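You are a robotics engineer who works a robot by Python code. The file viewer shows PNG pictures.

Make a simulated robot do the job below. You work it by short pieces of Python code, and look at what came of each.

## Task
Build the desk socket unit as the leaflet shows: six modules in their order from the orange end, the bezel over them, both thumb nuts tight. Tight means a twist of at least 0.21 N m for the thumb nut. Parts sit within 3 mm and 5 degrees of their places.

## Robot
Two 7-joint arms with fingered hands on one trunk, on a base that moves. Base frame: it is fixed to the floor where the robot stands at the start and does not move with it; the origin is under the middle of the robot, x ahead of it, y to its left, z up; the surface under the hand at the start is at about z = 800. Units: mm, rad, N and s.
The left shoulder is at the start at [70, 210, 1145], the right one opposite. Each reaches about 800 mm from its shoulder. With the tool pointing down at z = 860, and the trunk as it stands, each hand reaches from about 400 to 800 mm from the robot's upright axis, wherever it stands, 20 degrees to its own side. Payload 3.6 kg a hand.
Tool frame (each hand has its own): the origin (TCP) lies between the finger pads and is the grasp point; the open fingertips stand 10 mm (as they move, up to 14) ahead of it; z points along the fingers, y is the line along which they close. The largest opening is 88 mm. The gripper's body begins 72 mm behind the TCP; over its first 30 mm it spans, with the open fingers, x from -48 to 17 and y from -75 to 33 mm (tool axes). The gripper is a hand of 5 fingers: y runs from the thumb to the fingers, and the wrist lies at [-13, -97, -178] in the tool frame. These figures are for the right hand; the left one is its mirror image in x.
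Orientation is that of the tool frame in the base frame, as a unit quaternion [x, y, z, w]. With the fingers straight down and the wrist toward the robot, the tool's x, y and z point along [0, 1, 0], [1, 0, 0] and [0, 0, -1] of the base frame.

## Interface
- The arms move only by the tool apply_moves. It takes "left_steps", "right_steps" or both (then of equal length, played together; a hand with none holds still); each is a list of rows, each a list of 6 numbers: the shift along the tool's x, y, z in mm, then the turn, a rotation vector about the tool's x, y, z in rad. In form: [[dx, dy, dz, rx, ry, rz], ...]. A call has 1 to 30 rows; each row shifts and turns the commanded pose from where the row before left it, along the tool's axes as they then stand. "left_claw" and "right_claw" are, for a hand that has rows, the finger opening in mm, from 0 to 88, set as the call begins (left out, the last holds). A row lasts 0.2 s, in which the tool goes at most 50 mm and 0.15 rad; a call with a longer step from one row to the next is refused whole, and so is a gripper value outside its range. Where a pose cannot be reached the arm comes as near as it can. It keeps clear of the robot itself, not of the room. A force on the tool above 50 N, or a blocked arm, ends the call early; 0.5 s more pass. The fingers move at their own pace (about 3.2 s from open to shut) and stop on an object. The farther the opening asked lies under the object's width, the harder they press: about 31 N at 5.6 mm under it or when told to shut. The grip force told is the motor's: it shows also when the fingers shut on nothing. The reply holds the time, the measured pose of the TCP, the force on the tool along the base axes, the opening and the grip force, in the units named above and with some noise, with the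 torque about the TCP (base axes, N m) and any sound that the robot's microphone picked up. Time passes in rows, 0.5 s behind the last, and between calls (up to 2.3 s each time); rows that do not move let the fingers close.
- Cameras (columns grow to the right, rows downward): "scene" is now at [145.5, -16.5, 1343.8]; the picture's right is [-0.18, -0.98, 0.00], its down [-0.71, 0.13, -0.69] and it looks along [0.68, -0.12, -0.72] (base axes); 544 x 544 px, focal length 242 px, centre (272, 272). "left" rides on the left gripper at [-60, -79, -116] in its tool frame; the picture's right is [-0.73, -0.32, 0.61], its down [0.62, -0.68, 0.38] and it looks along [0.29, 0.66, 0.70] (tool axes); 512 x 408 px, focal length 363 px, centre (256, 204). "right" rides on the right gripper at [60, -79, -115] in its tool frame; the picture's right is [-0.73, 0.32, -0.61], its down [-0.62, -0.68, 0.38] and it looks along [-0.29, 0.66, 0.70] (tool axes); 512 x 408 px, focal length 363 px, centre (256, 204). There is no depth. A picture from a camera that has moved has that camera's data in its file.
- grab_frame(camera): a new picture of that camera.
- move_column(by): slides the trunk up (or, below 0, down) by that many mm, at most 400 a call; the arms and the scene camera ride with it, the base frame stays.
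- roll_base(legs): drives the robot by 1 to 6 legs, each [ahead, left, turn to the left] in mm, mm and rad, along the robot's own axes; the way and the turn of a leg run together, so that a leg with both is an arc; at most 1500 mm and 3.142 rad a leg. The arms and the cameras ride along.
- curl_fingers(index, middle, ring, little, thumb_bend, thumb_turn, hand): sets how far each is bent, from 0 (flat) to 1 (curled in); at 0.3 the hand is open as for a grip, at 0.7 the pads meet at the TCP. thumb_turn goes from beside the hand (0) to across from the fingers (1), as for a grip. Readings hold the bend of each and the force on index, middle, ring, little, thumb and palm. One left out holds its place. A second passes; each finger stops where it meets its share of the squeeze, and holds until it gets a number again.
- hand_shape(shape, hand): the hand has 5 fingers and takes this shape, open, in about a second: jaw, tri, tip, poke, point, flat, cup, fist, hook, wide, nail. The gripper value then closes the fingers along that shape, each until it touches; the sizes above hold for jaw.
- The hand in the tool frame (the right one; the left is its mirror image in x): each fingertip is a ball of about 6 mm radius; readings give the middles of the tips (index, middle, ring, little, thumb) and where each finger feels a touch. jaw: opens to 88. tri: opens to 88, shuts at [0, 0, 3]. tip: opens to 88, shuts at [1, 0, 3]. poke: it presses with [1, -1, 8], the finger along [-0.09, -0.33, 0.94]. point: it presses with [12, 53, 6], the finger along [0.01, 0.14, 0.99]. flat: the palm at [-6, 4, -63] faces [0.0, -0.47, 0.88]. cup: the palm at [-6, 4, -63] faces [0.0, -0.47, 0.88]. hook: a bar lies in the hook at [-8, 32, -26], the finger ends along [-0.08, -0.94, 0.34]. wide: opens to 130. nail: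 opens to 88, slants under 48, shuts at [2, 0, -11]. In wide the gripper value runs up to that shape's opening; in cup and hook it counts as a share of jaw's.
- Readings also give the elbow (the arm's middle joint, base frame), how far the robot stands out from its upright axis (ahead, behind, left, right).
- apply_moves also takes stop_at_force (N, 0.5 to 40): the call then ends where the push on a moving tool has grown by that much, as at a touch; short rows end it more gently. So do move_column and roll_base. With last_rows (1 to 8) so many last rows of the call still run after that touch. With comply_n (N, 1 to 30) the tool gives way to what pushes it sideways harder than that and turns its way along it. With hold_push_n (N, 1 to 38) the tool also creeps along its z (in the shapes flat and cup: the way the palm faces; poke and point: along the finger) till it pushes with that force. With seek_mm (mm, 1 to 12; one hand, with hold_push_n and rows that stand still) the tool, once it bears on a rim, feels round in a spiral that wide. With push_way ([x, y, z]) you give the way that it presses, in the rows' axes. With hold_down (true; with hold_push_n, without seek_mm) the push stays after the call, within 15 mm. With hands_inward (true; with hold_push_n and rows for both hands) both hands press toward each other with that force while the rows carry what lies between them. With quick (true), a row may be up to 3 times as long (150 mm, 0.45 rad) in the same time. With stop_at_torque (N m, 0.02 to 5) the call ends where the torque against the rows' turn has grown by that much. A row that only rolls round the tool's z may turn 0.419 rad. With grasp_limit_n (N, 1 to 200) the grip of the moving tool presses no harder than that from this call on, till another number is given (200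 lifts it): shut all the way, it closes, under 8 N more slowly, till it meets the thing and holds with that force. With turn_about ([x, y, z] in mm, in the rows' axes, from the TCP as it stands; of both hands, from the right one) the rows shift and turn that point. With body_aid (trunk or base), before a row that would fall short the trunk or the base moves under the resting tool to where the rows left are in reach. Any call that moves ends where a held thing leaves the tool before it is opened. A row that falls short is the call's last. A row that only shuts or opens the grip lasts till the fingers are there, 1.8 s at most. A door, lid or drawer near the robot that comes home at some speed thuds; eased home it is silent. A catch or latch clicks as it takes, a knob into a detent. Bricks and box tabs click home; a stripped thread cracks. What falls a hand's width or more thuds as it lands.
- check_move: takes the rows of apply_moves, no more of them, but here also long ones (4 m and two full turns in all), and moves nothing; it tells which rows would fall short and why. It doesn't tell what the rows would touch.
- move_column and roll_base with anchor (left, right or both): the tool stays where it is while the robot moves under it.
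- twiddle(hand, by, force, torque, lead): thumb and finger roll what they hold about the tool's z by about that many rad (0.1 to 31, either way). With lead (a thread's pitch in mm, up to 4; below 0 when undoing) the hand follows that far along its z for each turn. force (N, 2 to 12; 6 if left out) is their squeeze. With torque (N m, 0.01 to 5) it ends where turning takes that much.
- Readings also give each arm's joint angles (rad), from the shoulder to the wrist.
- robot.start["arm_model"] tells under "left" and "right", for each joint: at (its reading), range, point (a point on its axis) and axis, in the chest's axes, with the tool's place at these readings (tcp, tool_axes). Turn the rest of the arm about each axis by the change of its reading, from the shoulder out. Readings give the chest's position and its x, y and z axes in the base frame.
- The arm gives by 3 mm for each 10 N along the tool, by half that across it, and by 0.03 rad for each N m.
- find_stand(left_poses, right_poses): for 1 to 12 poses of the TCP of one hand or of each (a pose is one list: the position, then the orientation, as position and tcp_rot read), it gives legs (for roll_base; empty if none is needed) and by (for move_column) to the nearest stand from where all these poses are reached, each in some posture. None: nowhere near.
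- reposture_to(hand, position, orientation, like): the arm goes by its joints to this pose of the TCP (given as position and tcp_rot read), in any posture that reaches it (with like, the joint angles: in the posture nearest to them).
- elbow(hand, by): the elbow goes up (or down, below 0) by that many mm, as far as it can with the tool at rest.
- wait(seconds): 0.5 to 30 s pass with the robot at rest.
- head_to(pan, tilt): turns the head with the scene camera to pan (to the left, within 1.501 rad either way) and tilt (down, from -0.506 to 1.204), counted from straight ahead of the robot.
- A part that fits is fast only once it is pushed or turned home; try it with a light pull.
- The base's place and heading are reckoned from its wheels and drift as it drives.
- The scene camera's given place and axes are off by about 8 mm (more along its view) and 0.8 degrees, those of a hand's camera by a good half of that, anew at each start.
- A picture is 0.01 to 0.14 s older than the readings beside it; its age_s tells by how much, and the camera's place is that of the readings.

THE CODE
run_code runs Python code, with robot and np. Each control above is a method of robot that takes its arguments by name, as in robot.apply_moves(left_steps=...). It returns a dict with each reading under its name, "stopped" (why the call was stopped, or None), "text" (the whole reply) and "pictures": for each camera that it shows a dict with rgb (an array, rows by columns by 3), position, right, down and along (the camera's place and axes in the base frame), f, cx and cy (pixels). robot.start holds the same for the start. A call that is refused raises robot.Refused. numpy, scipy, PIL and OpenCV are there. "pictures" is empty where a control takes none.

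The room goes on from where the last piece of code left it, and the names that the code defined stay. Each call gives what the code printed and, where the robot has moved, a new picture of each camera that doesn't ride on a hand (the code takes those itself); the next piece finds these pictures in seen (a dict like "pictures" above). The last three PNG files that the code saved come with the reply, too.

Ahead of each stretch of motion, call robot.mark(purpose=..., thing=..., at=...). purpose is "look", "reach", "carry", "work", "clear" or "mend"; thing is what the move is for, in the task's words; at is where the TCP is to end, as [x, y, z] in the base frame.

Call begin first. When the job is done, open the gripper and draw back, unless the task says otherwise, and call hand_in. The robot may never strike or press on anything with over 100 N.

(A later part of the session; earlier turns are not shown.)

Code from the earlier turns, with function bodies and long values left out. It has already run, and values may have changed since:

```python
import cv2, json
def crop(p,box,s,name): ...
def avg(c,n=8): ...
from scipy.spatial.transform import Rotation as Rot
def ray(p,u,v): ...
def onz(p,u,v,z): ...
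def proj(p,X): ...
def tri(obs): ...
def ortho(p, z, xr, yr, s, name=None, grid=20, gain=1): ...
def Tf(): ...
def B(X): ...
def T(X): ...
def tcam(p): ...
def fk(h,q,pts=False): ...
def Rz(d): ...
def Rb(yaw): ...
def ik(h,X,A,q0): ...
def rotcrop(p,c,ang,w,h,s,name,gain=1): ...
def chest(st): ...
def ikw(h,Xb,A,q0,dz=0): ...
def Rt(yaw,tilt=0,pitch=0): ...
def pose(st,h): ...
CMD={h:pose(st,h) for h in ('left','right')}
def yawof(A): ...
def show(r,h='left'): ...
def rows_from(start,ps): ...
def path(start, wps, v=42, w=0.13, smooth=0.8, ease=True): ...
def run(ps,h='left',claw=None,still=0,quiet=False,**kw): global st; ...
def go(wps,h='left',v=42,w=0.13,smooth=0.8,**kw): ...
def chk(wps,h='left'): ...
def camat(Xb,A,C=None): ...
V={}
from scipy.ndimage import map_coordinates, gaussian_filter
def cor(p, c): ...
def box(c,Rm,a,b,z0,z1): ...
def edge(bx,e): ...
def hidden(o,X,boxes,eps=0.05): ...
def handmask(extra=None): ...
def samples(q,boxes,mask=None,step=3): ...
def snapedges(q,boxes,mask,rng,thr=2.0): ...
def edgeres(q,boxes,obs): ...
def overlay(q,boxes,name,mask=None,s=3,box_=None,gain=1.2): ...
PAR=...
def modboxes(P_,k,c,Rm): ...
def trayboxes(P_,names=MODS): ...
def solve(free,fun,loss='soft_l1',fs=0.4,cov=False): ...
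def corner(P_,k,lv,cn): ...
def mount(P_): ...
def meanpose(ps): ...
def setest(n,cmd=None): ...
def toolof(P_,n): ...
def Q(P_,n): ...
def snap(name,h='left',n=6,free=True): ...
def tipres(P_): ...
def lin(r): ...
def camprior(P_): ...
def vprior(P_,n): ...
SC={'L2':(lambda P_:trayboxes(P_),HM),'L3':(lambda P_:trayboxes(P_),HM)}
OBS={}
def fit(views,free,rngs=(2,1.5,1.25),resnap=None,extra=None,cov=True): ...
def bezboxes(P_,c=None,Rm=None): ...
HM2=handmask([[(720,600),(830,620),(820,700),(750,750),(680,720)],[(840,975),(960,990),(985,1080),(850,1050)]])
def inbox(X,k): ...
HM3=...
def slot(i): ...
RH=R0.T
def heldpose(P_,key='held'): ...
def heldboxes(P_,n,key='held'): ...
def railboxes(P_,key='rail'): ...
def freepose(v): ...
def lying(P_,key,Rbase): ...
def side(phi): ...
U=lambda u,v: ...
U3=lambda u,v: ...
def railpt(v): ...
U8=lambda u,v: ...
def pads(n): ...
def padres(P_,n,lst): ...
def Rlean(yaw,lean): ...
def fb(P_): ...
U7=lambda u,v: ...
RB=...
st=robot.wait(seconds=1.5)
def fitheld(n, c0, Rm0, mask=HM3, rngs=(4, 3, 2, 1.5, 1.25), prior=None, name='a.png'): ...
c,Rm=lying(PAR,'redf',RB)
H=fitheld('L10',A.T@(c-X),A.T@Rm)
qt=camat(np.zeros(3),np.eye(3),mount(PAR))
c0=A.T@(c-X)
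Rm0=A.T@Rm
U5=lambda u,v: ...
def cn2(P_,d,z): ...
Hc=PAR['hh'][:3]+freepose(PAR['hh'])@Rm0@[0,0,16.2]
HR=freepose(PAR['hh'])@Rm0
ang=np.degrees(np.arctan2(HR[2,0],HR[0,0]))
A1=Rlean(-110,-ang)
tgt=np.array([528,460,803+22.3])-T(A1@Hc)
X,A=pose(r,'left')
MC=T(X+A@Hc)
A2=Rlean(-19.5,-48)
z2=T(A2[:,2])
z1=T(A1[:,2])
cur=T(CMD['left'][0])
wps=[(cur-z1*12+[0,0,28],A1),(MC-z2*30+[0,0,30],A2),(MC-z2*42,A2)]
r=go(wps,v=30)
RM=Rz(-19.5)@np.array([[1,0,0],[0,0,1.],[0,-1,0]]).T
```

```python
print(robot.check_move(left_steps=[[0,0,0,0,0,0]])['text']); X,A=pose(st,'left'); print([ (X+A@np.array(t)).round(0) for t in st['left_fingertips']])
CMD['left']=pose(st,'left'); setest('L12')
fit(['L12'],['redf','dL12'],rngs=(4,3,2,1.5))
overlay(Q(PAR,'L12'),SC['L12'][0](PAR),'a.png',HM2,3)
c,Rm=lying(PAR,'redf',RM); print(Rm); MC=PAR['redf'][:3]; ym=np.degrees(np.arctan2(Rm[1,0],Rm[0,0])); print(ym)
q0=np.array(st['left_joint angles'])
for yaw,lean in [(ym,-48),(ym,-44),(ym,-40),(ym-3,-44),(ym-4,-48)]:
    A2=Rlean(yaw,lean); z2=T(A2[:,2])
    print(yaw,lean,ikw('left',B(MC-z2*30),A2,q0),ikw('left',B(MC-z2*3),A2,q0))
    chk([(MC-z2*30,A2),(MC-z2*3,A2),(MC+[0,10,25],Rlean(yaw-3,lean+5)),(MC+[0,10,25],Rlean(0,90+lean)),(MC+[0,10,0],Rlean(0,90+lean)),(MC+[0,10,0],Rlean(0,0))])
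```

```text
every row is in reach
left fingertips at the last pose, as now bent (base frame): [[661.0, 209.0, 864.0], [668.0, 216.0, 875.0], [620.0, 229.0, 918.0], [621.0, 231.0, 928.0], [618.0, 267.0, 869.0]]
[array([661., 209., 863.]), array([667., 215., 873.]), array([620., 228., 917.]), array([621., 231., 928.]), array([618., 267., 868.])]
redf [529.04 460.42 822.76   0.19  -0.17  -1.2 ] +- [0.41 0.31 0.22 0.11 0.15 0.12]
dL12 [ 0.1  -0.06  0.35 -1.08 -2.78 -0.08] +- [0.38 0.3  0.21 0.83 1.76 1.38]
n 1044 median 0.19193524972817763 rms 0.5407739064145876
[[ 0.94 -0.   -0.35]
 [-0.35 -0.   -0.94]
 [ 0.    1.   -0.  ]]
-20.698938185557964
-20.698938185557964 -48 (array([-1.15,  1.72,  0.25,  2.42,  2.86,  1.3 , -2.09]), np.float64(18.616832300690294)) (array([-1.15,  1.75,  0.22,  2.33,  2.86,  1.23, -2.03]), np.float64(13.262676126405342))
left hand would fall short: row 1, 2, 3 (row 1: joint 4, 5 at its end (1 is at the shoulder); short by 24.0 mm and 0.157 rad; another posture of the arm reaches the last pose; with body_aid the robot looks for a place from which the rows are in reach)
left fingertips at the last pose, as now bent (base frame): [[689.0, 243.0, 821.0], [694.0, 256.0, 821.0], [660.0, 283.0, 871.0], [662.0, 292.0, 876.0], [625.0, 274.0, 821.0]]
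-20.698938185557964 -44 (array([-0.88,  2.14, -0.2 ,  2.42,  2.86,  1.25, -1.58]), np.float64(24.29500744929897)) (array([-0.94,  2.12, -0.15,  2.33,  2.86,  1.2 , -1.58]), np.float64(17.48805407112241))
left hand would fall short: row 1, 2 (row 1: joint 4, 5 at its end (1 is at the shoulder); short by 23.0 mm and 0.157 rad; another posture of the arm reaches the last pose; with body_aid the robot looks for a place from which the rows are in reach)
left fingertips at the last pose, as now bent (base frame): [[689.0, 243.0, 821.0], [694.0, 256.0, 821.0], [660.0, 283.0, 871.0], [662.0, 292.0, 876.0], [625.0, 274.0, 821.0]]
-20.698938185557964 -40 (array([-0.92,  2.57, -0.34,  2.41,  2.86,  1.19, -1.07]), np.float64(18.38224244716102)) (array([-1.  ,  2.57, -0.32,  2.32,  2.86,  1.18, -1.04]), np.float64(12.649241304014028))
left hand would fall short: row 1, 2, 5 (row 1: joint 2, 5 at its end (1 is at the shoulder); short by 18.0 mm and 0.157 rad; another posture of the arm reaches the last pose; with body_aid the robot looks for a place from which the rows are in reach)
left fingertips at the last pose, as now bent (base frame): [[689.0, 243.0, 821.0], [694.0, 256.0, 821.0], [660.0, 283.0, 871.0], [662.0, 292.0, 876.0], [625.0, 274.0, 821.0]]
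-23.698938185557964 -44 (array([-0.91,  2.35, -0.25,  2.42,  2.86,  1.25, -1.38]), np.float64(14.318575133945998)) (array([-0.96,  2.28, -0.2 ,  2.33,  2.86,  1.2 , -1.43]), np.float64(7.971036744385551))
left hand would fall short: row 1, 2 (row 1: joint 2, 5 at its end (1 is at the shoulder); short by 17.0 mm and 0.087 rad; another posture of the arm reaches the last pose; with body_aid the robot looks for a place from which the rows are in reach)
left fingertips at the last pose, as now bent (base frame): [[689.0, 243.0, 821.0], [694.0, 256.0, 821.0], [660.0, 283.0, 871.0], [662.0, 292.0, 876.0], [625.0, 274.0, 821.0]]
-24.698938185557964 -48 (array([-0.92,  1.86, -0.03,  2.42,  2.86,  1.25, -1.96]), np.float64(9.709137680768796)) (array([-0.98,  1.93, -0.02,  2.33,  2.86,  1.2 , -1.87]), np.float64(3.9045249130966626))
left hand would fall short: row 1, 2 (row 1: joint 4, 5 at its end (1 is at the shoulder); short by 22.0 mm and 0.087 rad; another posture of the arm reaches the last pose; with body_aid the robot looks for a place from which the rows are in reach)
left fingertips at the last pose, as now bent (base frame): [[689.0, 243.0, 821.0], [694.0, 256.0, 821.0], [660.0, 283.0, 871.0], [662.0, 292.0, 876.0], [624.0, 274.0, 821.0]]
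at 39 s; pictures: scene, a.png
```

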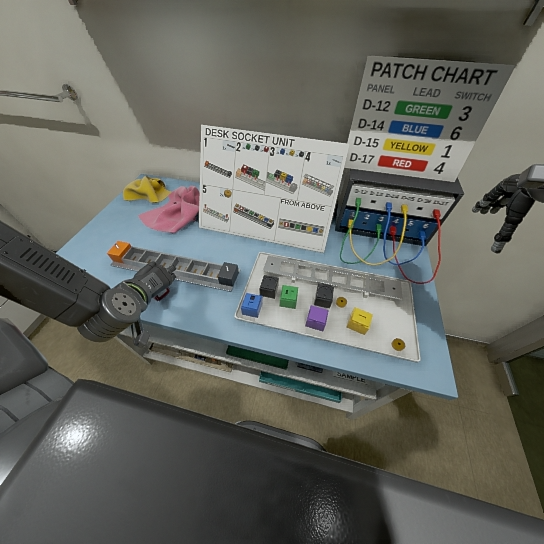

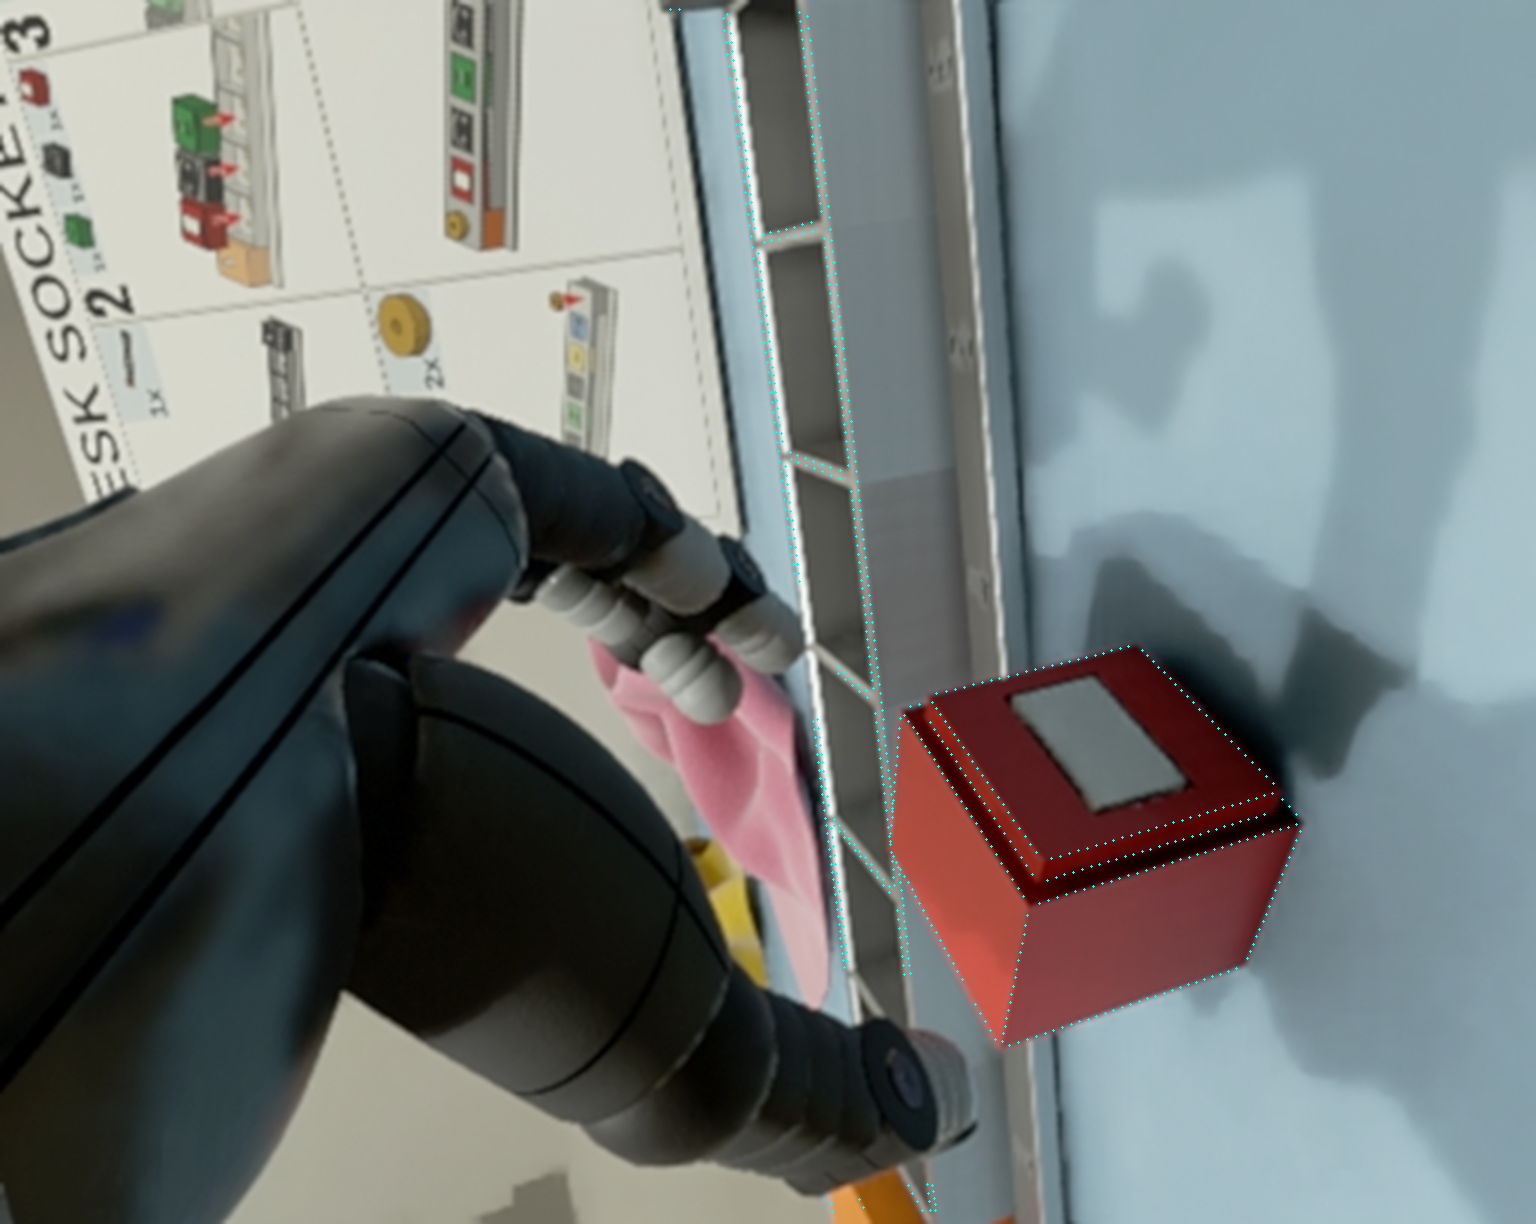

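```python
def okps(ps,h='left',pr=True):
    t=robot.check_move(**{h+'_steps':rows_from(CMD[h],ps)})['text'].split('\n')[0]
    if pr or not t.startswith('every'): print(len(ps),t)
    return t.startswith('every')
def run(ps,h='left',claw=None,still=0,quiet=False,**kw):
    global st
    if ps: assert okps(ps,h,False),'not in reach'
    rows=rows_from(CMD[h],ps)+[[0.]*6]*still
    a={h+'_steps':rows}
    if claw is not None: a[h+'_claw']=claw
    r=robot.apply_moves(**a,**kw); st=r
    if r['stopped'] or 'hold_push_n' in kw or 'comply_n' in kw or 'out of reach' in r['text']: CMD[h]=pose(r,h)
    elif ps: CMD[h]=ps[-1]
    if not quiet: show(r,h)
    return r
for yaw,lean in [(-27,-48),(-29,-48),(-29,-52)]:
    A2=Rlean(yaw,lean); z2=T(A2[:,2]); HR=(Tf().T@A2).T@Rm
    okps(path(CMD['left'],[(MC-z2*30+[0,0,8],Rlean(-30.5,-48)),(MC-z2*3,A2)],v=14))
    for yf in (0,10,-10):
        A3=Tf()@Rz(yf)@HR.T
        chk([(MC-z2*30+[0,0,8],Rlean(-30.5,-48)),(MC-z2*3,A2),(MC+[0,8,25],Rlean(yaw-3,lean+5)),(MC+[0,10,25],A3),(MC+[0,10,-3],A3),(MC+[0,10,5],Rlean(yf,0)),((618,581,870),Rb(0))])
print(yawof(A3))
```

```text
5 every row is in reach
left hand would fall short: row 5 (row 5: joint 3, 5 at its end (1 is at the shoulder); short by 6.0 mm and 0.0 rad; another posture of the arm reaches the last pose; with body_aid the robot looks for a place from which the rows are in reach)
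left fingertips at the last pose, as now bent (base frame): [[810.0, 317.0, 868.0], [815.0, 330.0, 869.0], [781.0, 357.0, 918.0], [783.0, 366.0, 924.0], [746.0, 347.0, 868.0]]
every row is in reach
left fingertips at the last pose, as now bent (base frame): [[810.0, 317.0, 868.0], [815.0, 330.0, 869.0], [781.0, 357.0, 919.0], [783.0, 366.0, 924.0], [746.0, 347.0, 868.0]]
left hand would fall short: row 5 (row 5: joint 3, 5 at its end (1 is at the shoulder); short by 19.0 mm and 0.0 rad; another posture of the arm reaches the last pose; with body_aid the robot looks for a place from which the rows are in reach)
left fingertips at the last pose, as now bent (base frame): [[810.0, 317.0, 868.0], [815.0, 330.0, 869.0], [781.0, 357.0, 918.0], [783.0, 366.0, 924.0], [746.0, 347.0, 868.0]]
5 every row is in reach
every row is in reach
left fingertips at the last pose, as now bent (base frame): [[810.0, 317.0, 869.0], [815.0, 330.0, 869.0], [781.0, 357.0, 919.0], [783.0, 366.0, 924.0], [746.0, 348.0, 869.0]]
every row is in reach
left fingertips at the last pose, as now bent (base frame): [[810.0, 317.0, 869.0], [815.0, 330.0, 869.0], [781.0, 357.0, 919.0], [783.0, 366.0, 924.0], [746.0, 347.0, 869.0]]
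every row is in reach
left fingertips at the last pose, as now bent (base frame): [[810.0, 317.0, 869.0], [815.0, 330.0, 869.0], [781.0, 357.0, 919.0], [783.0, 366.0, 924.0], [746.0, 347.0, 869.0]]
6 every row is in reach
every row is in reach
left fingertips at the last pose, as now bent (base frame): [[810.0, 317.0, 869.0], [815.0, 330.0, 869.0], [781.0, 357.0, 919.0], [783.0, 366.0, 924.0], [746.0, 347.0, 868.0]]
every row is in reach
left fingertips at the last pose, as now bent (base frame): [[810.0, 317.0, 869.0], [815.0, 330.0, 869.0], [781.0, 357.0, 919.0], [783.0, 366.0, 924.0], [746.0, 347.0, 868.0]]
every row is in reach
left fingertips at the last pose, as now bent (base frame): [[810.0, 317.0, 869.0], [815.0, 330.0, 869.0], [781.0, 357.0, 919.0], [783.0, 366.0, 924.0], [746.0, 347.0, 868.0]]
[-10.06  -8.3  -38.24]
at 39 s; pictures: scene
```

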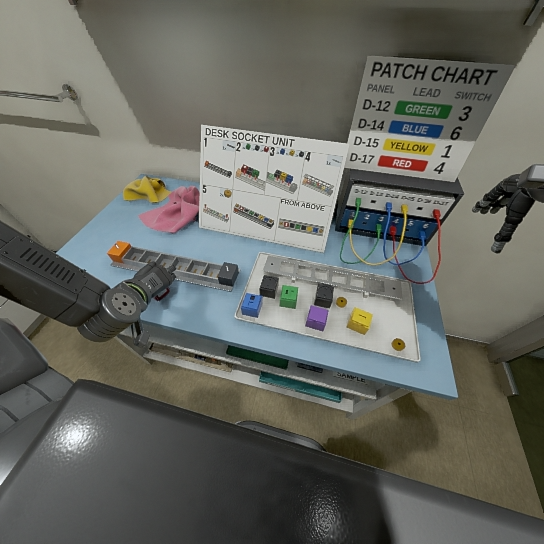

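```python
A2=Rlean(-27,-48); z2=T(A2[:,2])
robot.mark(purpose="mend",thing="red module, stand it upright",at=list(B(MC-z2*3)))
r=go([(MC-z2*30+[0,0,8],Rlean(-30.5,-48)),(MC-z2*3,A2)],v=14)
r=run([],claw=0,still=1,grasp_limit_n=10)
print(st['left_joint angles']); snap('L13',free=False)
X,A=toolof(PAR,'L13')
H=fitheld('L13',A.T@(c-X),A.T@Rm); print(H, A@H[1])
```

```text
t 40.5 stop None | pos [528.62 458.34 825.  ] ypr [-27.09   0.01  48.07] cmd [528.03 458.44 824.76] | F [0.75 0.27 1.  ] M [ 0.03 -0.01 -0.01] gap 59.1 grip 0.0 [0.1, 0.0, 0.1, 0.0, 0.1, 0.1]
   > left joints allow a turn about the tool's z of: [0.698, -0.175]
t 42.4 stop None | pos [528.24 458.2  824.7 ] ypr [-27.14  -0.09  48.03] cmd [528.03 458.44 824.76] | F [0.32 0.01 0.2 ] M [-0.01 -0.01  0.02] gap 35.7 grip 9.7 [5.2, 4.8, 0.0, 0.0, 10.0, 0.1]
   > left_mean force: [0.08, -0.12, -0.06]
   > left_touch: [[-6.9, 20.4, 3.2], [6.6, 19.5, 3.3], -, -, [0.0, -23.5, 3.2]]
   > right_mean force: [0.2, -0.07, 0.14]
   > left joints allow a turn about the tool's z of: [0.698, -0.175]
[-0.955, 2.039, -0.099, 2.335, 2.836, 1.201, -1.758]
hh [10.48 -3.65 14.08 -0.87  0.64  0.6 ] +- [0.1  0.16 0.27 0.12 0.23 0.16]
n 325 median 0.14922537537310487 rms 0.4281013986354096
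(array([10.48, -3.65, 14.08]), array([[ 0.07,  0.73, -0.68],
       [ 1.  , -0.  ,  0.09],
       [ 0.07, -0.68, -0.73]])) [[ 0.93 -0.01 -0.37]
 [-0.37 -0.01 -0.93]
 [ 0.01  1.   -0.02]]
at 42 s; pictures: scene, a.png
```

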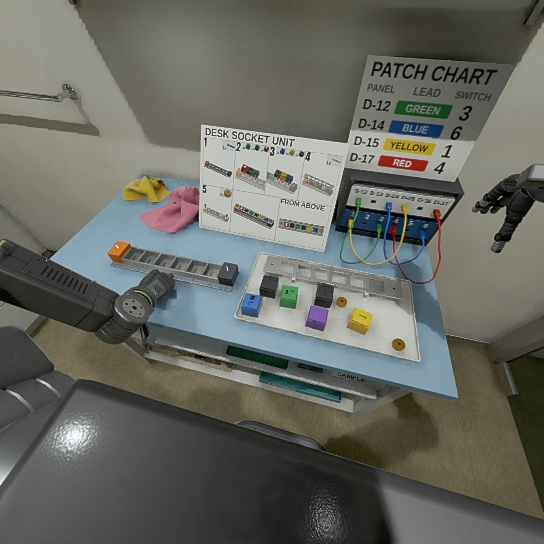

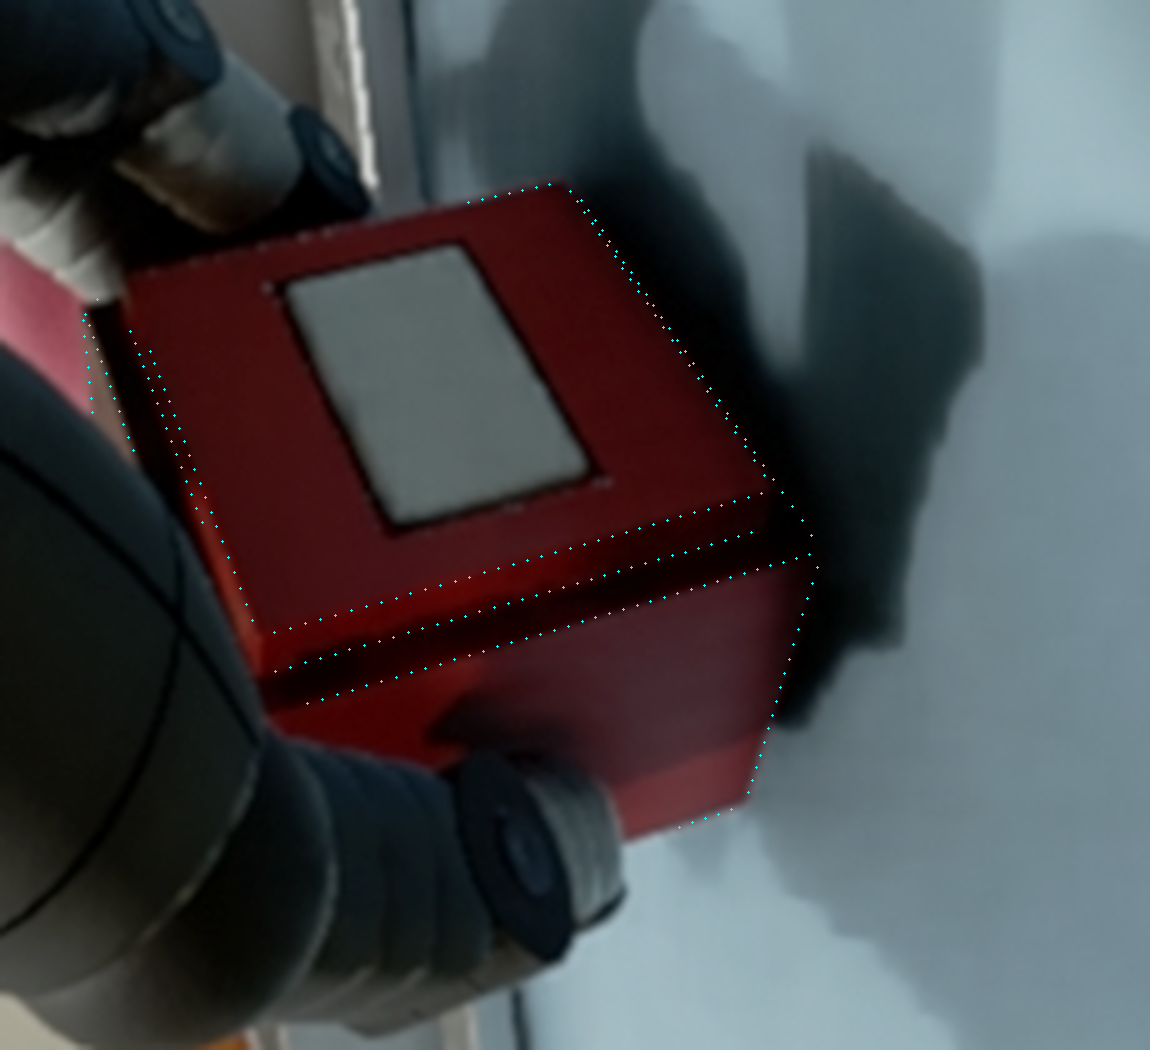

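```python
A3=Tf()@Rz(10)@H[1].T
tgt=np.array([530,470,802.2])-T(A3@H[0]); cur=T(CMD['left'][0]); print(tgt,yawof(A3))
ps=path(CMD['left'],[(cur+[2,8,32],Rlean(-30,-43)),(tgt+[0,0,34],A3),(tgt+[0,0,7],A3)],v=14,w=0.11)
print(okps(ps+[(B(tgt-[0,0,2]),A3)]))
r=run(ps); print(st['left_joint angles'])
snap('L14'); H2=fitheld('L14',H[0],H[1],rngs=(2,1.5)); print(toolof(PAR,'L14')[1]@H2[1])
```

```text
[531.64 472.22 819.92] [  9.87  -5.37 -42.89]
21 every row is in reach
True
t 47.0 stop None | pos [530.46 471.99 826.9 ] ypr [ 10.14  -5.34 -42.64] cmd [531.64 472.22 826.92] | F [-0.03  0.95 -0.5 ] M [0.01 0.04 0.01] gap 35.1 grip 9.7 [5.1, 4.7, 0.0, 0.0, 9.8, 0.1]
   > left_touch: [[-7.1, 18.9, 3.3], [7.6, 19.2, 3.3], -, -, [0.8, -22.6, 3.2]]
   > left joints allow a turn about the tool's z of: [0.0, -0.175]
[1.869, 1.826, -2.477, 1.794, 2.843, -0.361, -0.831]
hh [10.81 -3.6  13.56 -0.12  0.69  1.16] +- [0.09 0.16 0.29 0.12 0.25 0.17]
n 324 median 0.1662608490044601 rms 0.4822072898171393
[[ 0.99 -0.17 -0.01]
 [ 0.17  0.99 -0.02]
 [ 0.02  0.02  1.  ]]
at 47 s; pictures: scene, a.png
```

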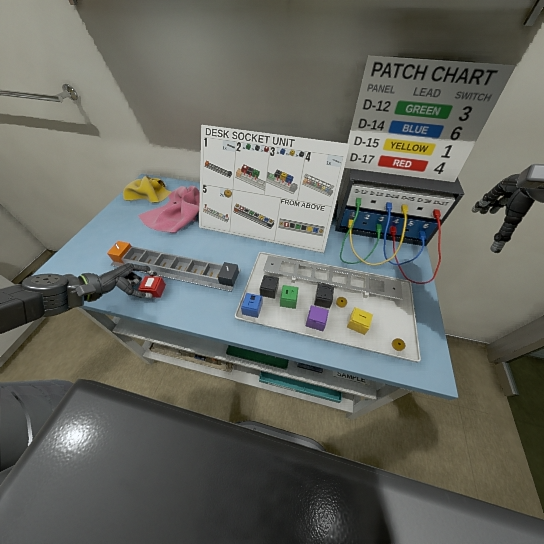

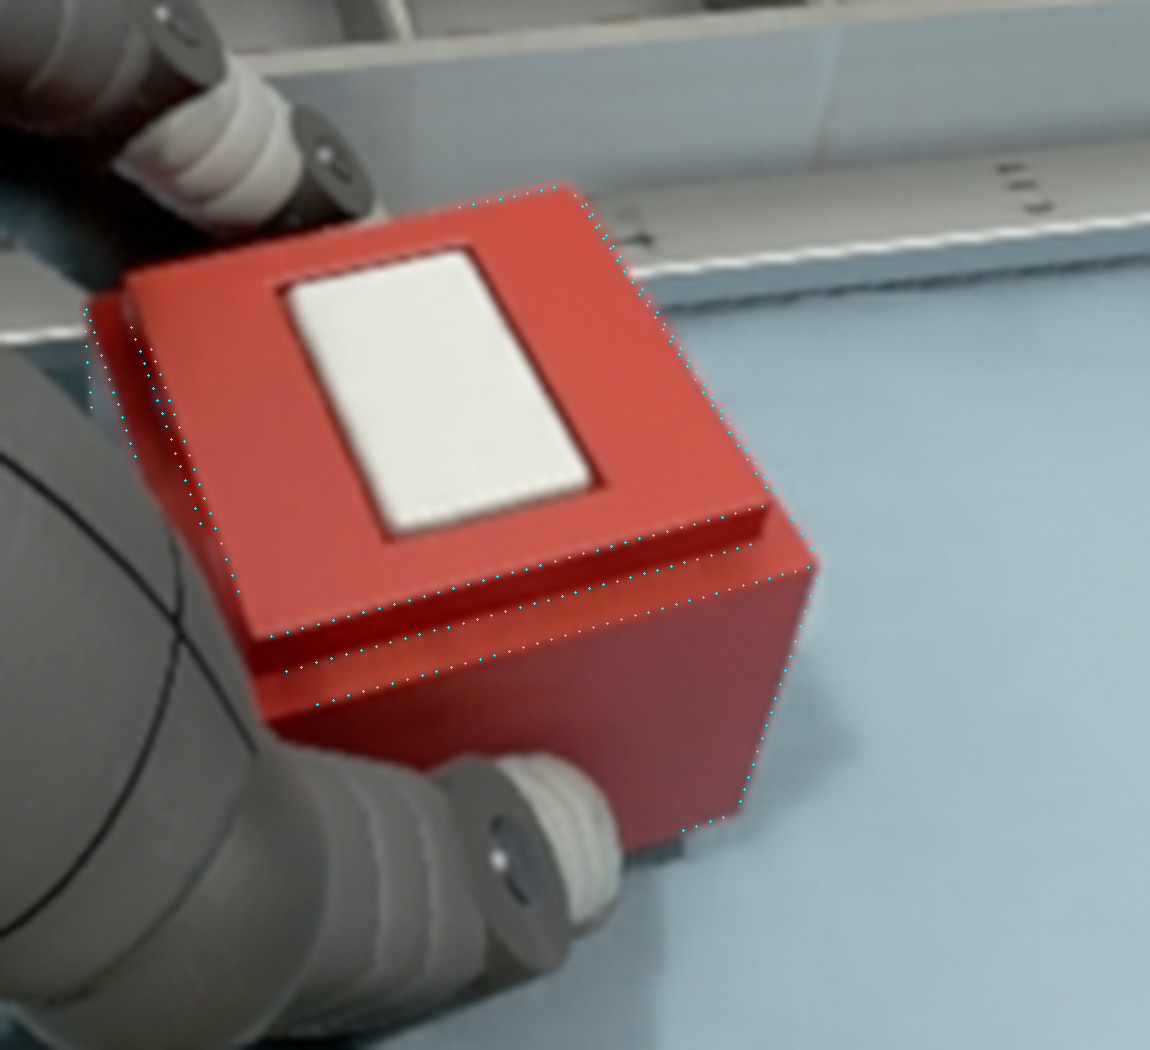

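```python
r=go([(tgt-[0,0,3],A3)],v=3,stop_at_force=2.5)
X,A=pose(r,'left'); mb=T(X+A@H2[0]); print('base',mb)
r=run([],claw=56,still=1)
robot.mark(purpose="mend",thing="red module, grip it upright",at=list(B([mb[0],mb[1],833.4])))
r=go([((mb[0],mb[1],833.4),Rb(10))],v=14,w=0.12)
print(st['left_joint angles']); snap('L15')
X,A=toolof(PAR,'L15'); H=fitheld('L15',A.T@(np.array([mb[0],mb[1],802.2])-X),A.T@Rz(10),mask=HM2,rngs=(3,2,1.5)); print(H,X+A@H[0])
```

```text
t 48.3 stop None | pos [530.93 472.16 820.4 ] ypr [ 10.14  -5.34 -42.64] cmd [531.64 472.22 816.92] | F [ 0.64 -0.3   0.4 ] M [-0.02  0.    0.01] gap 35.0 grip 10.8 [5.5, 4.9, 0.0, 0.1, 9.8, 0.0]
   > left_touch: [[-6.4, 18.9, 2.7], [6.8, 18.7, 2.7], -, -, [0.4, -23.3, 3.3]]
   > left joints allow a turn about the tool's z of: [0.0, -0.175]
base [529.2  470.6  802.84]
t 50.1 stop None | pos [530.57 471.39 819.6 ] ypr [ 10.11  -5.5  -42.45] cmd [531.64 472.22 816.92] | F [-0.31  0.85 -0.1 ] M [-0.01 -0.01  0.01] gap 56.6 grip 0.2 [0.0, 0.0, 0.1, 0.0, 0.1, 0.1]
   > left_mean force: [0.11, 0.06, 0.51]
   > right_mean force: [-0.05, -0.08, -0.19]
   > left joints allow a turn about the tool's z of: [0.0, -0.175]
8 left hand would fall short: row 4 (row 4: the arm can't take that pose from this posture; short by 2.0 mm and 0.087 rad; another posture of the arm reaches the last pose; with body_aid the robot looks for a place from which the rows are in reach)
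Traceback (most recent call last):
  File "code36", line 6, in <module>
    r=go([((mb[0],mb[1],833.4),Rb(10))],v=14,w=0.12)
  File "code10", line 45, in go
    def go(wps,h='left',v=42,w=0.13,smooth=0.8,**kw): return run(path(CMD[h],wps,v,w,smooth),h,**kw)
                                                             ~~~^^^^^^^^^^^^^^^^^^^^^^^^^^^^^^^^^^^^
  File "code33", line 8, in run
    if ps: assert okps(ps,h,False),'not in reach'
                  ~~~~^^^^^^^^^^^^
AssertionError: not in reach
at 50 s; pictures: scene
```

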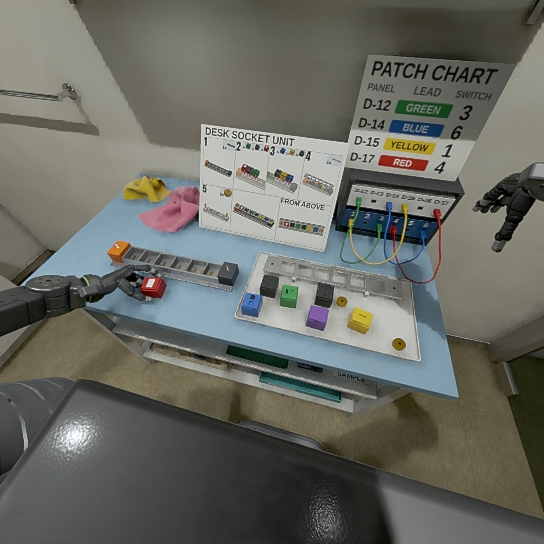

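```python
import ast
def cmdoff(h='left'):
    t=robot.check_move(**{h+'_steps':[[0,0,0,0,0,0]]})['text']; tp=np.array(ast.literal_eval(t[t.index('[['):].split('\n')[0]))
    X,A=CMD[h]; d=tp-(X+np.array(st[h+'_fingertips'])@A.T); return T(d.mean(0)),d.std(0)
print(cmdoff())
E=((mb[0],mb[1],833.4),Rb(10))
for via in [None,Rlean(0,22),Rlean(-6,22),Rt(5,-22,8),Rt(5,-22,-8)]:
    for w in (0.12,0.07):
        okps(path(CMD['left'],([((mb[0],mb[1],829),via)] if via is not None else [])+[E],v=14,w=w))
```

```text
(array([0.16, 0.56, 1.1 ]), array([0.29, 0.12, 0.43]))
8 left hand would fall short: row 4 (row 4: the arm can't take that pose from this posture; short by 2.0 mm and 0.087 rad; another posture of the arm reaches the last pose; with body_aid the robot looks for a place from which the rows are in reach)
12 every row is in reach
9 every row is in reach
14 every row is in reach
9 every row is in reach
15 every row is in reach
9 every row is in reach
14 every row is in reach
8 every row is in reach
13 every row is in reach
at 50 s; pictures: scene
```

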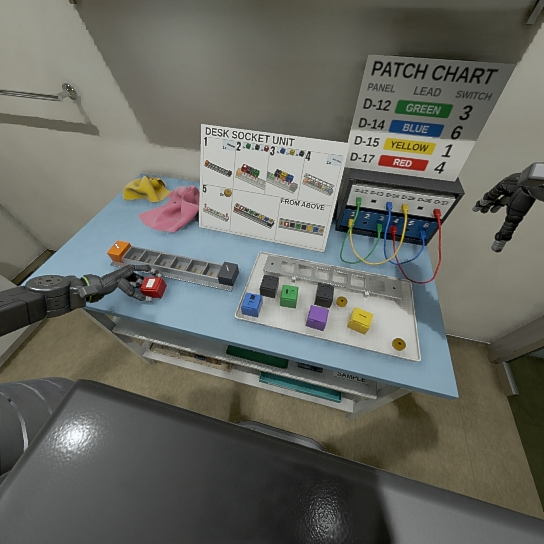

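```python
def sync(h='left'):
    d,s=cmdoff(h); CMD[h]=(CMD[h][0]+B(d),CMD[h][1]); return d
sync()
r=go([((mb[0],mb[1],829),Rlean(3,22)),E],v=14,w=0.08)
print(st['left_joint angles'],cmdoff()); snap('L15')
X,A=toolof(PAR,'L15'); H=fitheld('L15',A.T@(np.array([mb[0],mb[1],802.2])-X),A.T@Rz(10),mask=HM2,rngs=(3,2,1.5)); print(H,X+A@H[0])
```

```text
t 53.0 stop None | pos [529.75 470.14 833.6 ] ypr [10.34 -0.07  0.09] cmd [529.2 470.6 833.4] | F [ 0.9  -0.42  0.  ] M [ 0.05 -0.02  0.01] gap 56.6 grip 0.1 [0.0, 0.1, 0.1, 0.0, 0.0, 0.1]
   > left joints allow a turn about the tool's z of: [0.349, -0.698]
[1.199, 1.705, -1.719, 2.194, 0.632, -0.728, 1.148] (array([-0.06, -0.18, -0.28]), array([0.33, 0.55, 0.24]))
hh [-1.8  -1.16 30.43 -0.12 -2.5   0.69] +- [0.09 0.15 0.3  0.11 0.11 0.14]
n 255 median 0.1250633727692803 rms 0.5396165296981245
(array([-1.8 , -1.16, 30.43]), array([[-0.02,  1.  ,  0.04],
       [ 1.  ,  0.02, -0.  ],
       [-0.  ,  0.04, -1.  ]])) [528.99 468.38 802.92]
at 53 s; pictures: scene, a.png
```

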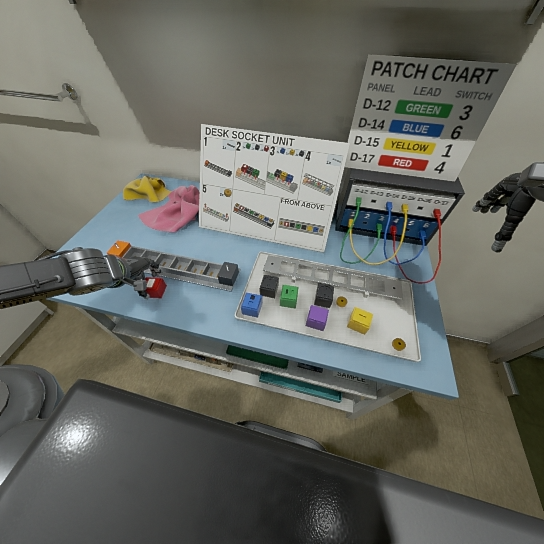

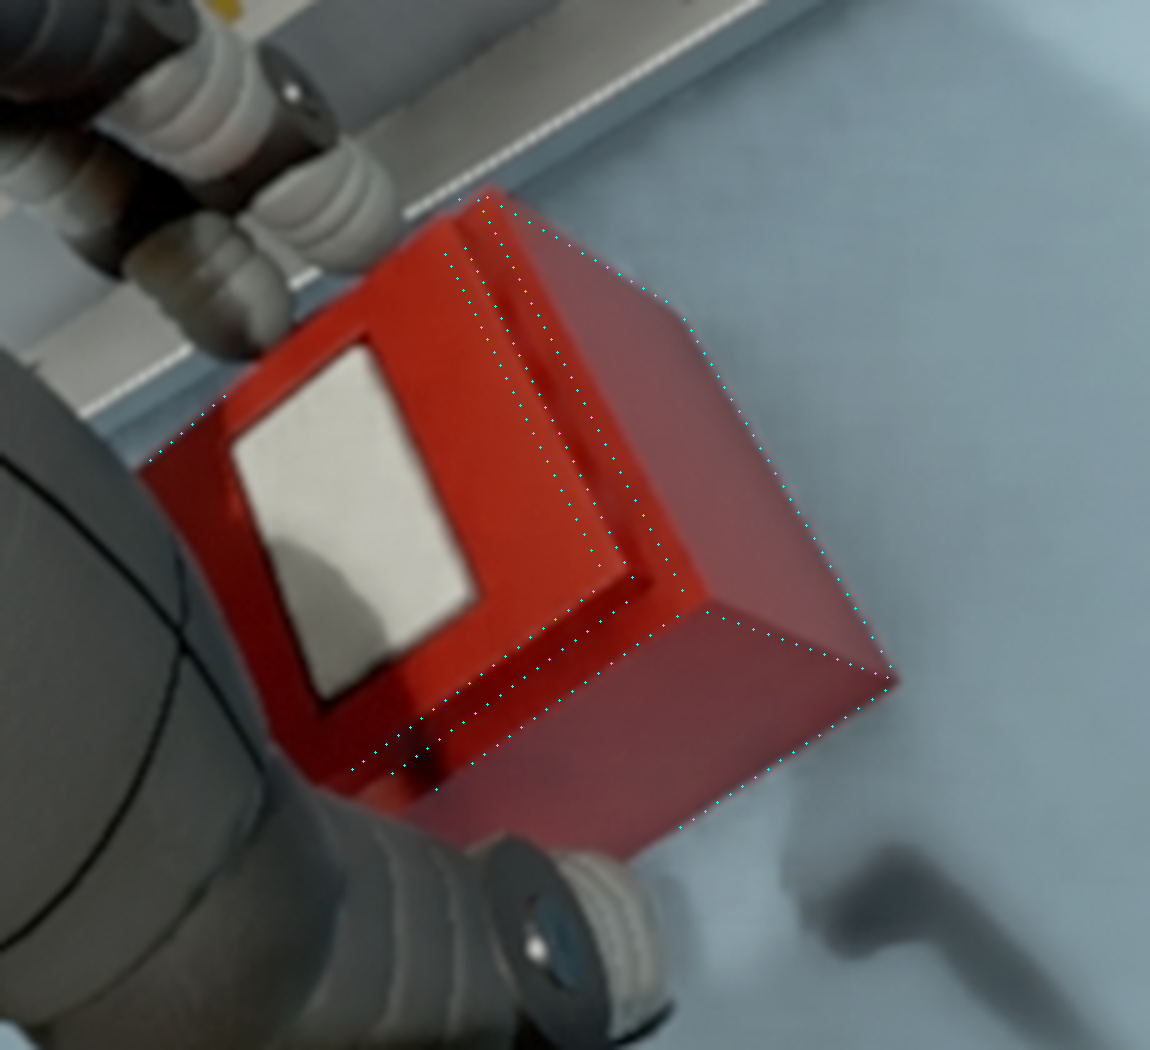

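```python
def coarse(q,fun,mask,grid):
    # fun(delta)->boxes ; returns best delta by summed edge strength across the model's edges
    img=255*(q['rgb']/255.)**0.8; gx=cv2.Sobel(img,cv2.CV_64F,1,0)/8; gy=cv2.Sobel(img,cv2.CV_64F,0,1)/8
    J=[(gx*gx).sum(-1),(gx*gy).sum(-1),(gy*gy).sum(-1)]
    bx=fun(); S_=samples(q,bx,mask,step=2); Xs=[];Ns=[]
    for k,e,u,d in S_:
        E=edge(bx[k],e); t=np.linspace(0,1,600); P3=E[0]+t[:,None]*(E[1]-E[0]); uu=proj(q,P3)
        j=np.linalg.norm(u[:,None]-uu[None],axis=-1).argmin(1); Xs.append(P3[j]); Ns.append(np.tile([-d[1],d[0]],(len(j),1)))
    Xs=np.concatenate(Xs);N=np.concatenate(Ns); sc=[]
    for g in grid:
        u=proj(q,Xs+g)-.5; j=[map_coordinates(a,[u[:,1],u[:,0]],order=1) for a in J]
        m=np.sqrt(np.maximum(j[0]*N[:,0]**2+2*j[1]*N[:,0]*N[:,1]+j[2]*N[:,1]**2,0)); sc.append(np.mean(m/(m+6)))
    return grid[int(np.argmax(sc))]
def grid3(rx,ry,rz,s=0.4): return np.array(np.meshgrid(*[np.arange(-a,a+1e-6,s*(2 if i==2 else 1)) for i,a in enumerate((rx,ry,rz))],indexing='ij')).reshape(3,-1).T
def fitheld(n,c0,Rm0,mask=HM3,rngs=(1.5,1.5,1.25,1),name='a.png',search=(3.2,3.2,2.4)):
    q=camat(np.zeros(3),np.eye(3),mount(PAR)); q['rgb']=V[n]['rgb']; c0=np.array(c0,float)
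    if search: c0=c0+coarse(q,lambda:modboxes(PAR,'held',c0,Rm0),mask,grid3(*search))
    PAR['hh']=np.r_[c0,0,0,0.]
    bx=lambda P_: modboxes(P_,'held',P_['hh'][:3],freepose(P_['hh'])@Rm0)
    for i,rng in enumerate(rngs):
        o=snapedges(q,bx(PAR),mask,rng)
        solve(['hh'],lambda P_:np.r_[edgeres(q,bx(P_),o)*2,lin((P_['hh']-np.r_[c0,0,0,0])/np.array([3,3,3,2,2,2]))],fs=0.6,cov=i==len(rngs)-1)
    if name: overlay(q,bx(PAR),name,mask,5,(190,170,420,380))
    return PAR['hh'][:3].copy(),freepose(PAR['hh'])@Rm0
H=fitheld('L15',[-1.5,-1,30.5],RH,mask=HM2,name=None)
r=run([],claw=0,still=1,grasp_limit_n=10)
robot.mark(purpose="carry",thing="red module to pocket 1",at=list(B(slot(1)+[0,0,10])))
cur=T(CMD['left'][0]); s1=slot(1); hov=np.array([s1[0],s1[1]-H[0][0]-1.5,869]); print(s1,hov)
r=go([(cur+[4,4,34],Rb(9)),(hov+[-10,-22,8],Rb(1)),(hov,Rb(0))],v=26)
print(st['left_joint angles']); snap('L16')
H=fitheld('L16',H[0],RH,name=None)
def hb(P_,n,H):
    X,A=toolof(P_,n); return modboxes(P_,'held',X+A@H[0],A@H[1])
overlay(Q(PAR,'L16'),dict(railboxes(PAR),**hb(PAR,'L16',H)),'a.png',HM3,3)
```

```text
hh [-1.27 -0.73 31.54  0.23 -0.2   0.69] +- [0.07 0.13 0.24 0.1  0.08 0.09]
n 320 median 0.04179418591286348 rms 0.31891314951635147
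t 55.1 stop None | pos [529.69 470.01 833.4 ] ypr [10.18 -0.16  0.01] cmd [529.2 470.6 833.4] | F [-0.29  1.38 -0.7 ] M [ 0.   -0.01 -0.02] gap 35.4 grip 9.8 [4.5, 5.4, 0.0, 0.1, 9.8, 0.0]
   > left_mean force: [0.06, -0.01, 0.33]
   > left_touch: [[-7.5, 19.4, 4.2], [7.3, 19.1, 3.2], -, -, [0.1, -23.1, 1.9]]
   > right_mean force: [0.09, -0.08, 0.13]
   > left joints allow a turn about the tool's z of: [0.349, -0.698]
[618.3  581.12 829.73] [618.3  580.89 869.  ]
t 57.2 stop None | pos [620.08 581.87 869.2 ] ypr [ 0.37 -0.09 -0.07] cmd [618.3  580.89 869.  ] | F [ 0.49 -0.46 -1.1 ] M [ 0.   -0.01 -0.01] gap 35.8 grip 10.1 [4.3, 5.5, 0.1, 0.0, 9.7, 0.0]
   > left_touch: [[-6.5, 19.2, 3.1], [6.8, 18.3, 3.6], -, -, [0.3, -22.5, 2.4]]
   > left joints allow a turn about the tool's z of: [1.222, -1.222]
[1.206, 1.557, -1.503, 1.59, 1.508, -0.625, 0.08]
hh [-1.94 -2.78 30.98  0.8  -1.7  -0.12] +- [0.11 0.18 0.45 0.12 0.14 0.11]
n 293 median 0.10022758093886479 rms 0.4787621944369139
at 57 s; pictures: scene, a.png
```

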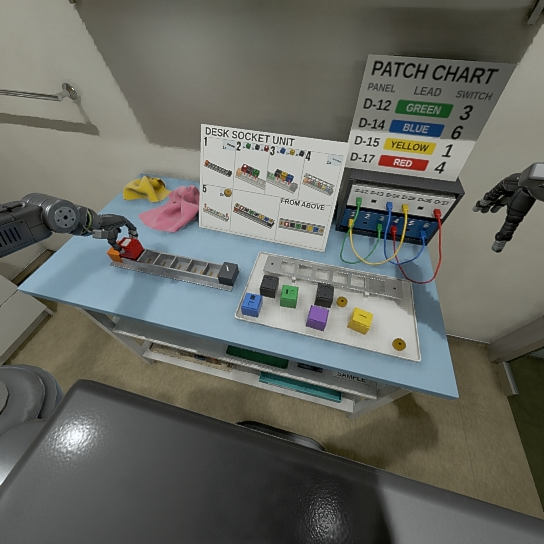

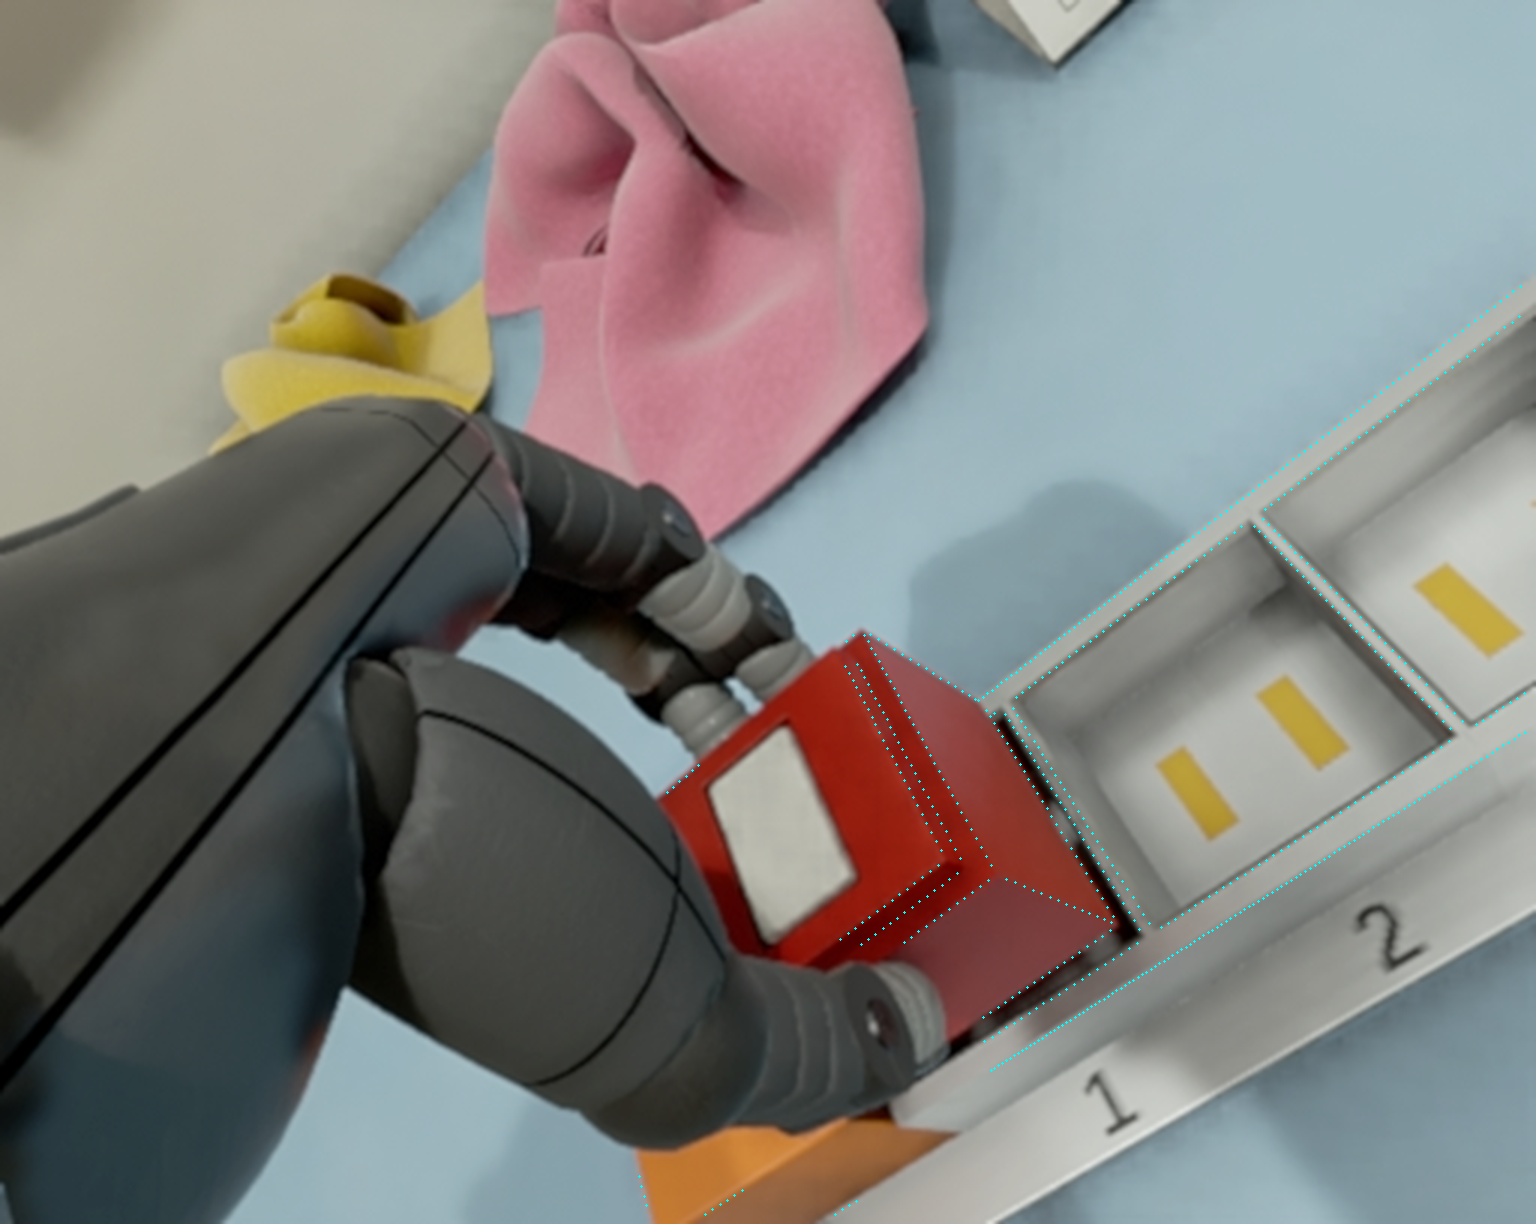

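```python
def fitheld(n,c0,Rm0,mask=HM3,name='a.png',search=(3.2,3.2,0.8),zs=0.5):
    q=camat(np.zeros(3),np.eye(3),mount(PAR)); q['rgb']=V[n]['rgb']; c00=np.array(c0,float); best=None
    for tl in [(0,0,0),(0,1.2,0),(0,-1.2,0),(1.5,0,0),(-1.5,0,0)]:
        c0=c00+coarse(q,lambda:modboxes(PAR,'held',c00,freepose(np.r_[0,0,0,tl])@Rm0),mask,grid3(*search))
        PAR['hh']=np.r_[c0,tl].astype(float)
        bx=lambda P_: modboxes(P_,'held',P_['hh'][:3],freepose(P_['hh'])@Rm0)
        for rng in (1.5,1.5,1.25,1):
            o=snapedges(q,bx(PAR),mask,rng)
            solve(['hh'],lambda P_:np.r_[edgeres(q,bx(P_),o)*2,lin((P_['hh']-np.r_[c00,0,0,0])/np.array([4,4,zs,2,2,2]))],fs=0.6)
        e=edgeres(q,bx(PAR),[(k,e,u,np.ones(len(w))) for k,e,u,w in o]); sc=(np.abs(e)<0.4).sum()
        if best is None or sc>best[0]: best=(sc,PAR['hh'].copy(),len(e))
    PAR['hh']=best[1]; print('held',best)
    if name: overlay(q,bx(PAR),name,mask,5,(190,170,420,380))
    return PAR['hh'][:3].copy(),freepose(PAR['hh'])@Rm0
PLACED=[]
def placedboxes(P_):
    o={}
    for i in PLACED: o.update(modboxes(P_,'m%d'%i,P_['rail'][:3]+Rz(P_['rail'][3])@[0,(3.5-i)*P_['rdim'][0],-20.7],Rz(P_['rail'][3])))
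    return o
def align(n,H,i,name='b.png'):
    def sc(P_):
        o=dict(railboxes(P_))
        for k,b in dict(hb(P_,n,H),**placedboxes(P_)).items(): o[k]=dict(b,edges=[])
        return o
    SC[n]=(sc,HM3)
    d=coarse(Q(PAR,n),lambda:sc(PAR),HM3,grid3(2.8,2.8,1.6)); PAR['d'+n][:3]-=d
    for rng in (1.5,1.25,1):
        OBS[n]=snapedges(Q(PAR,n),sc(PAR),HM3,rng)
        solve(['d'+n],lambda P_:np.r_[edgeres(Q(P_,n),sc(P_),OBS[n])*2,vprior(P_,n)*0.4],fs=0.6,cov=rng==1)
    X,A=toolof(PAR,n); b=X+A@H[0]; Rm=A@H[1]; rv=Rot.from_matrix(Rz(PAR['rail'][3])@Rm.T).as_rotvec()
    print('module base - pocket',b-slot(i),'turn needed (deg)',np.degrees(rv))
    overlay(Q(PAR,n),dict(railboxes(PAR),**hb(PAR,n,H)),name,HM3,4,(190,80,512,408))
    return b-slot(i),rv
H=fitheld('L16',[-1.3,-1.5,31.5],RH)
off,rv=align('L16',H,1)
```

```text
held (np.int64(168), array([-1.9 , -2.72, 31.16,  0.83, -1.73, -0.12]), 197)
dL16 [-0.18  0.01 -0.43  0.38  0.18  2.81] +- [0.07 0.09 0.18 2.16 2.19 1.02]
n 579 median 0.025354388036065892 rms 0.38194585665519437
module base - pocket [-1.34 -1.23  7.73] turn needed (deg) [ 1.76 -0.75 -0.56]
at 57 s; pictures: a.png, b.png
```

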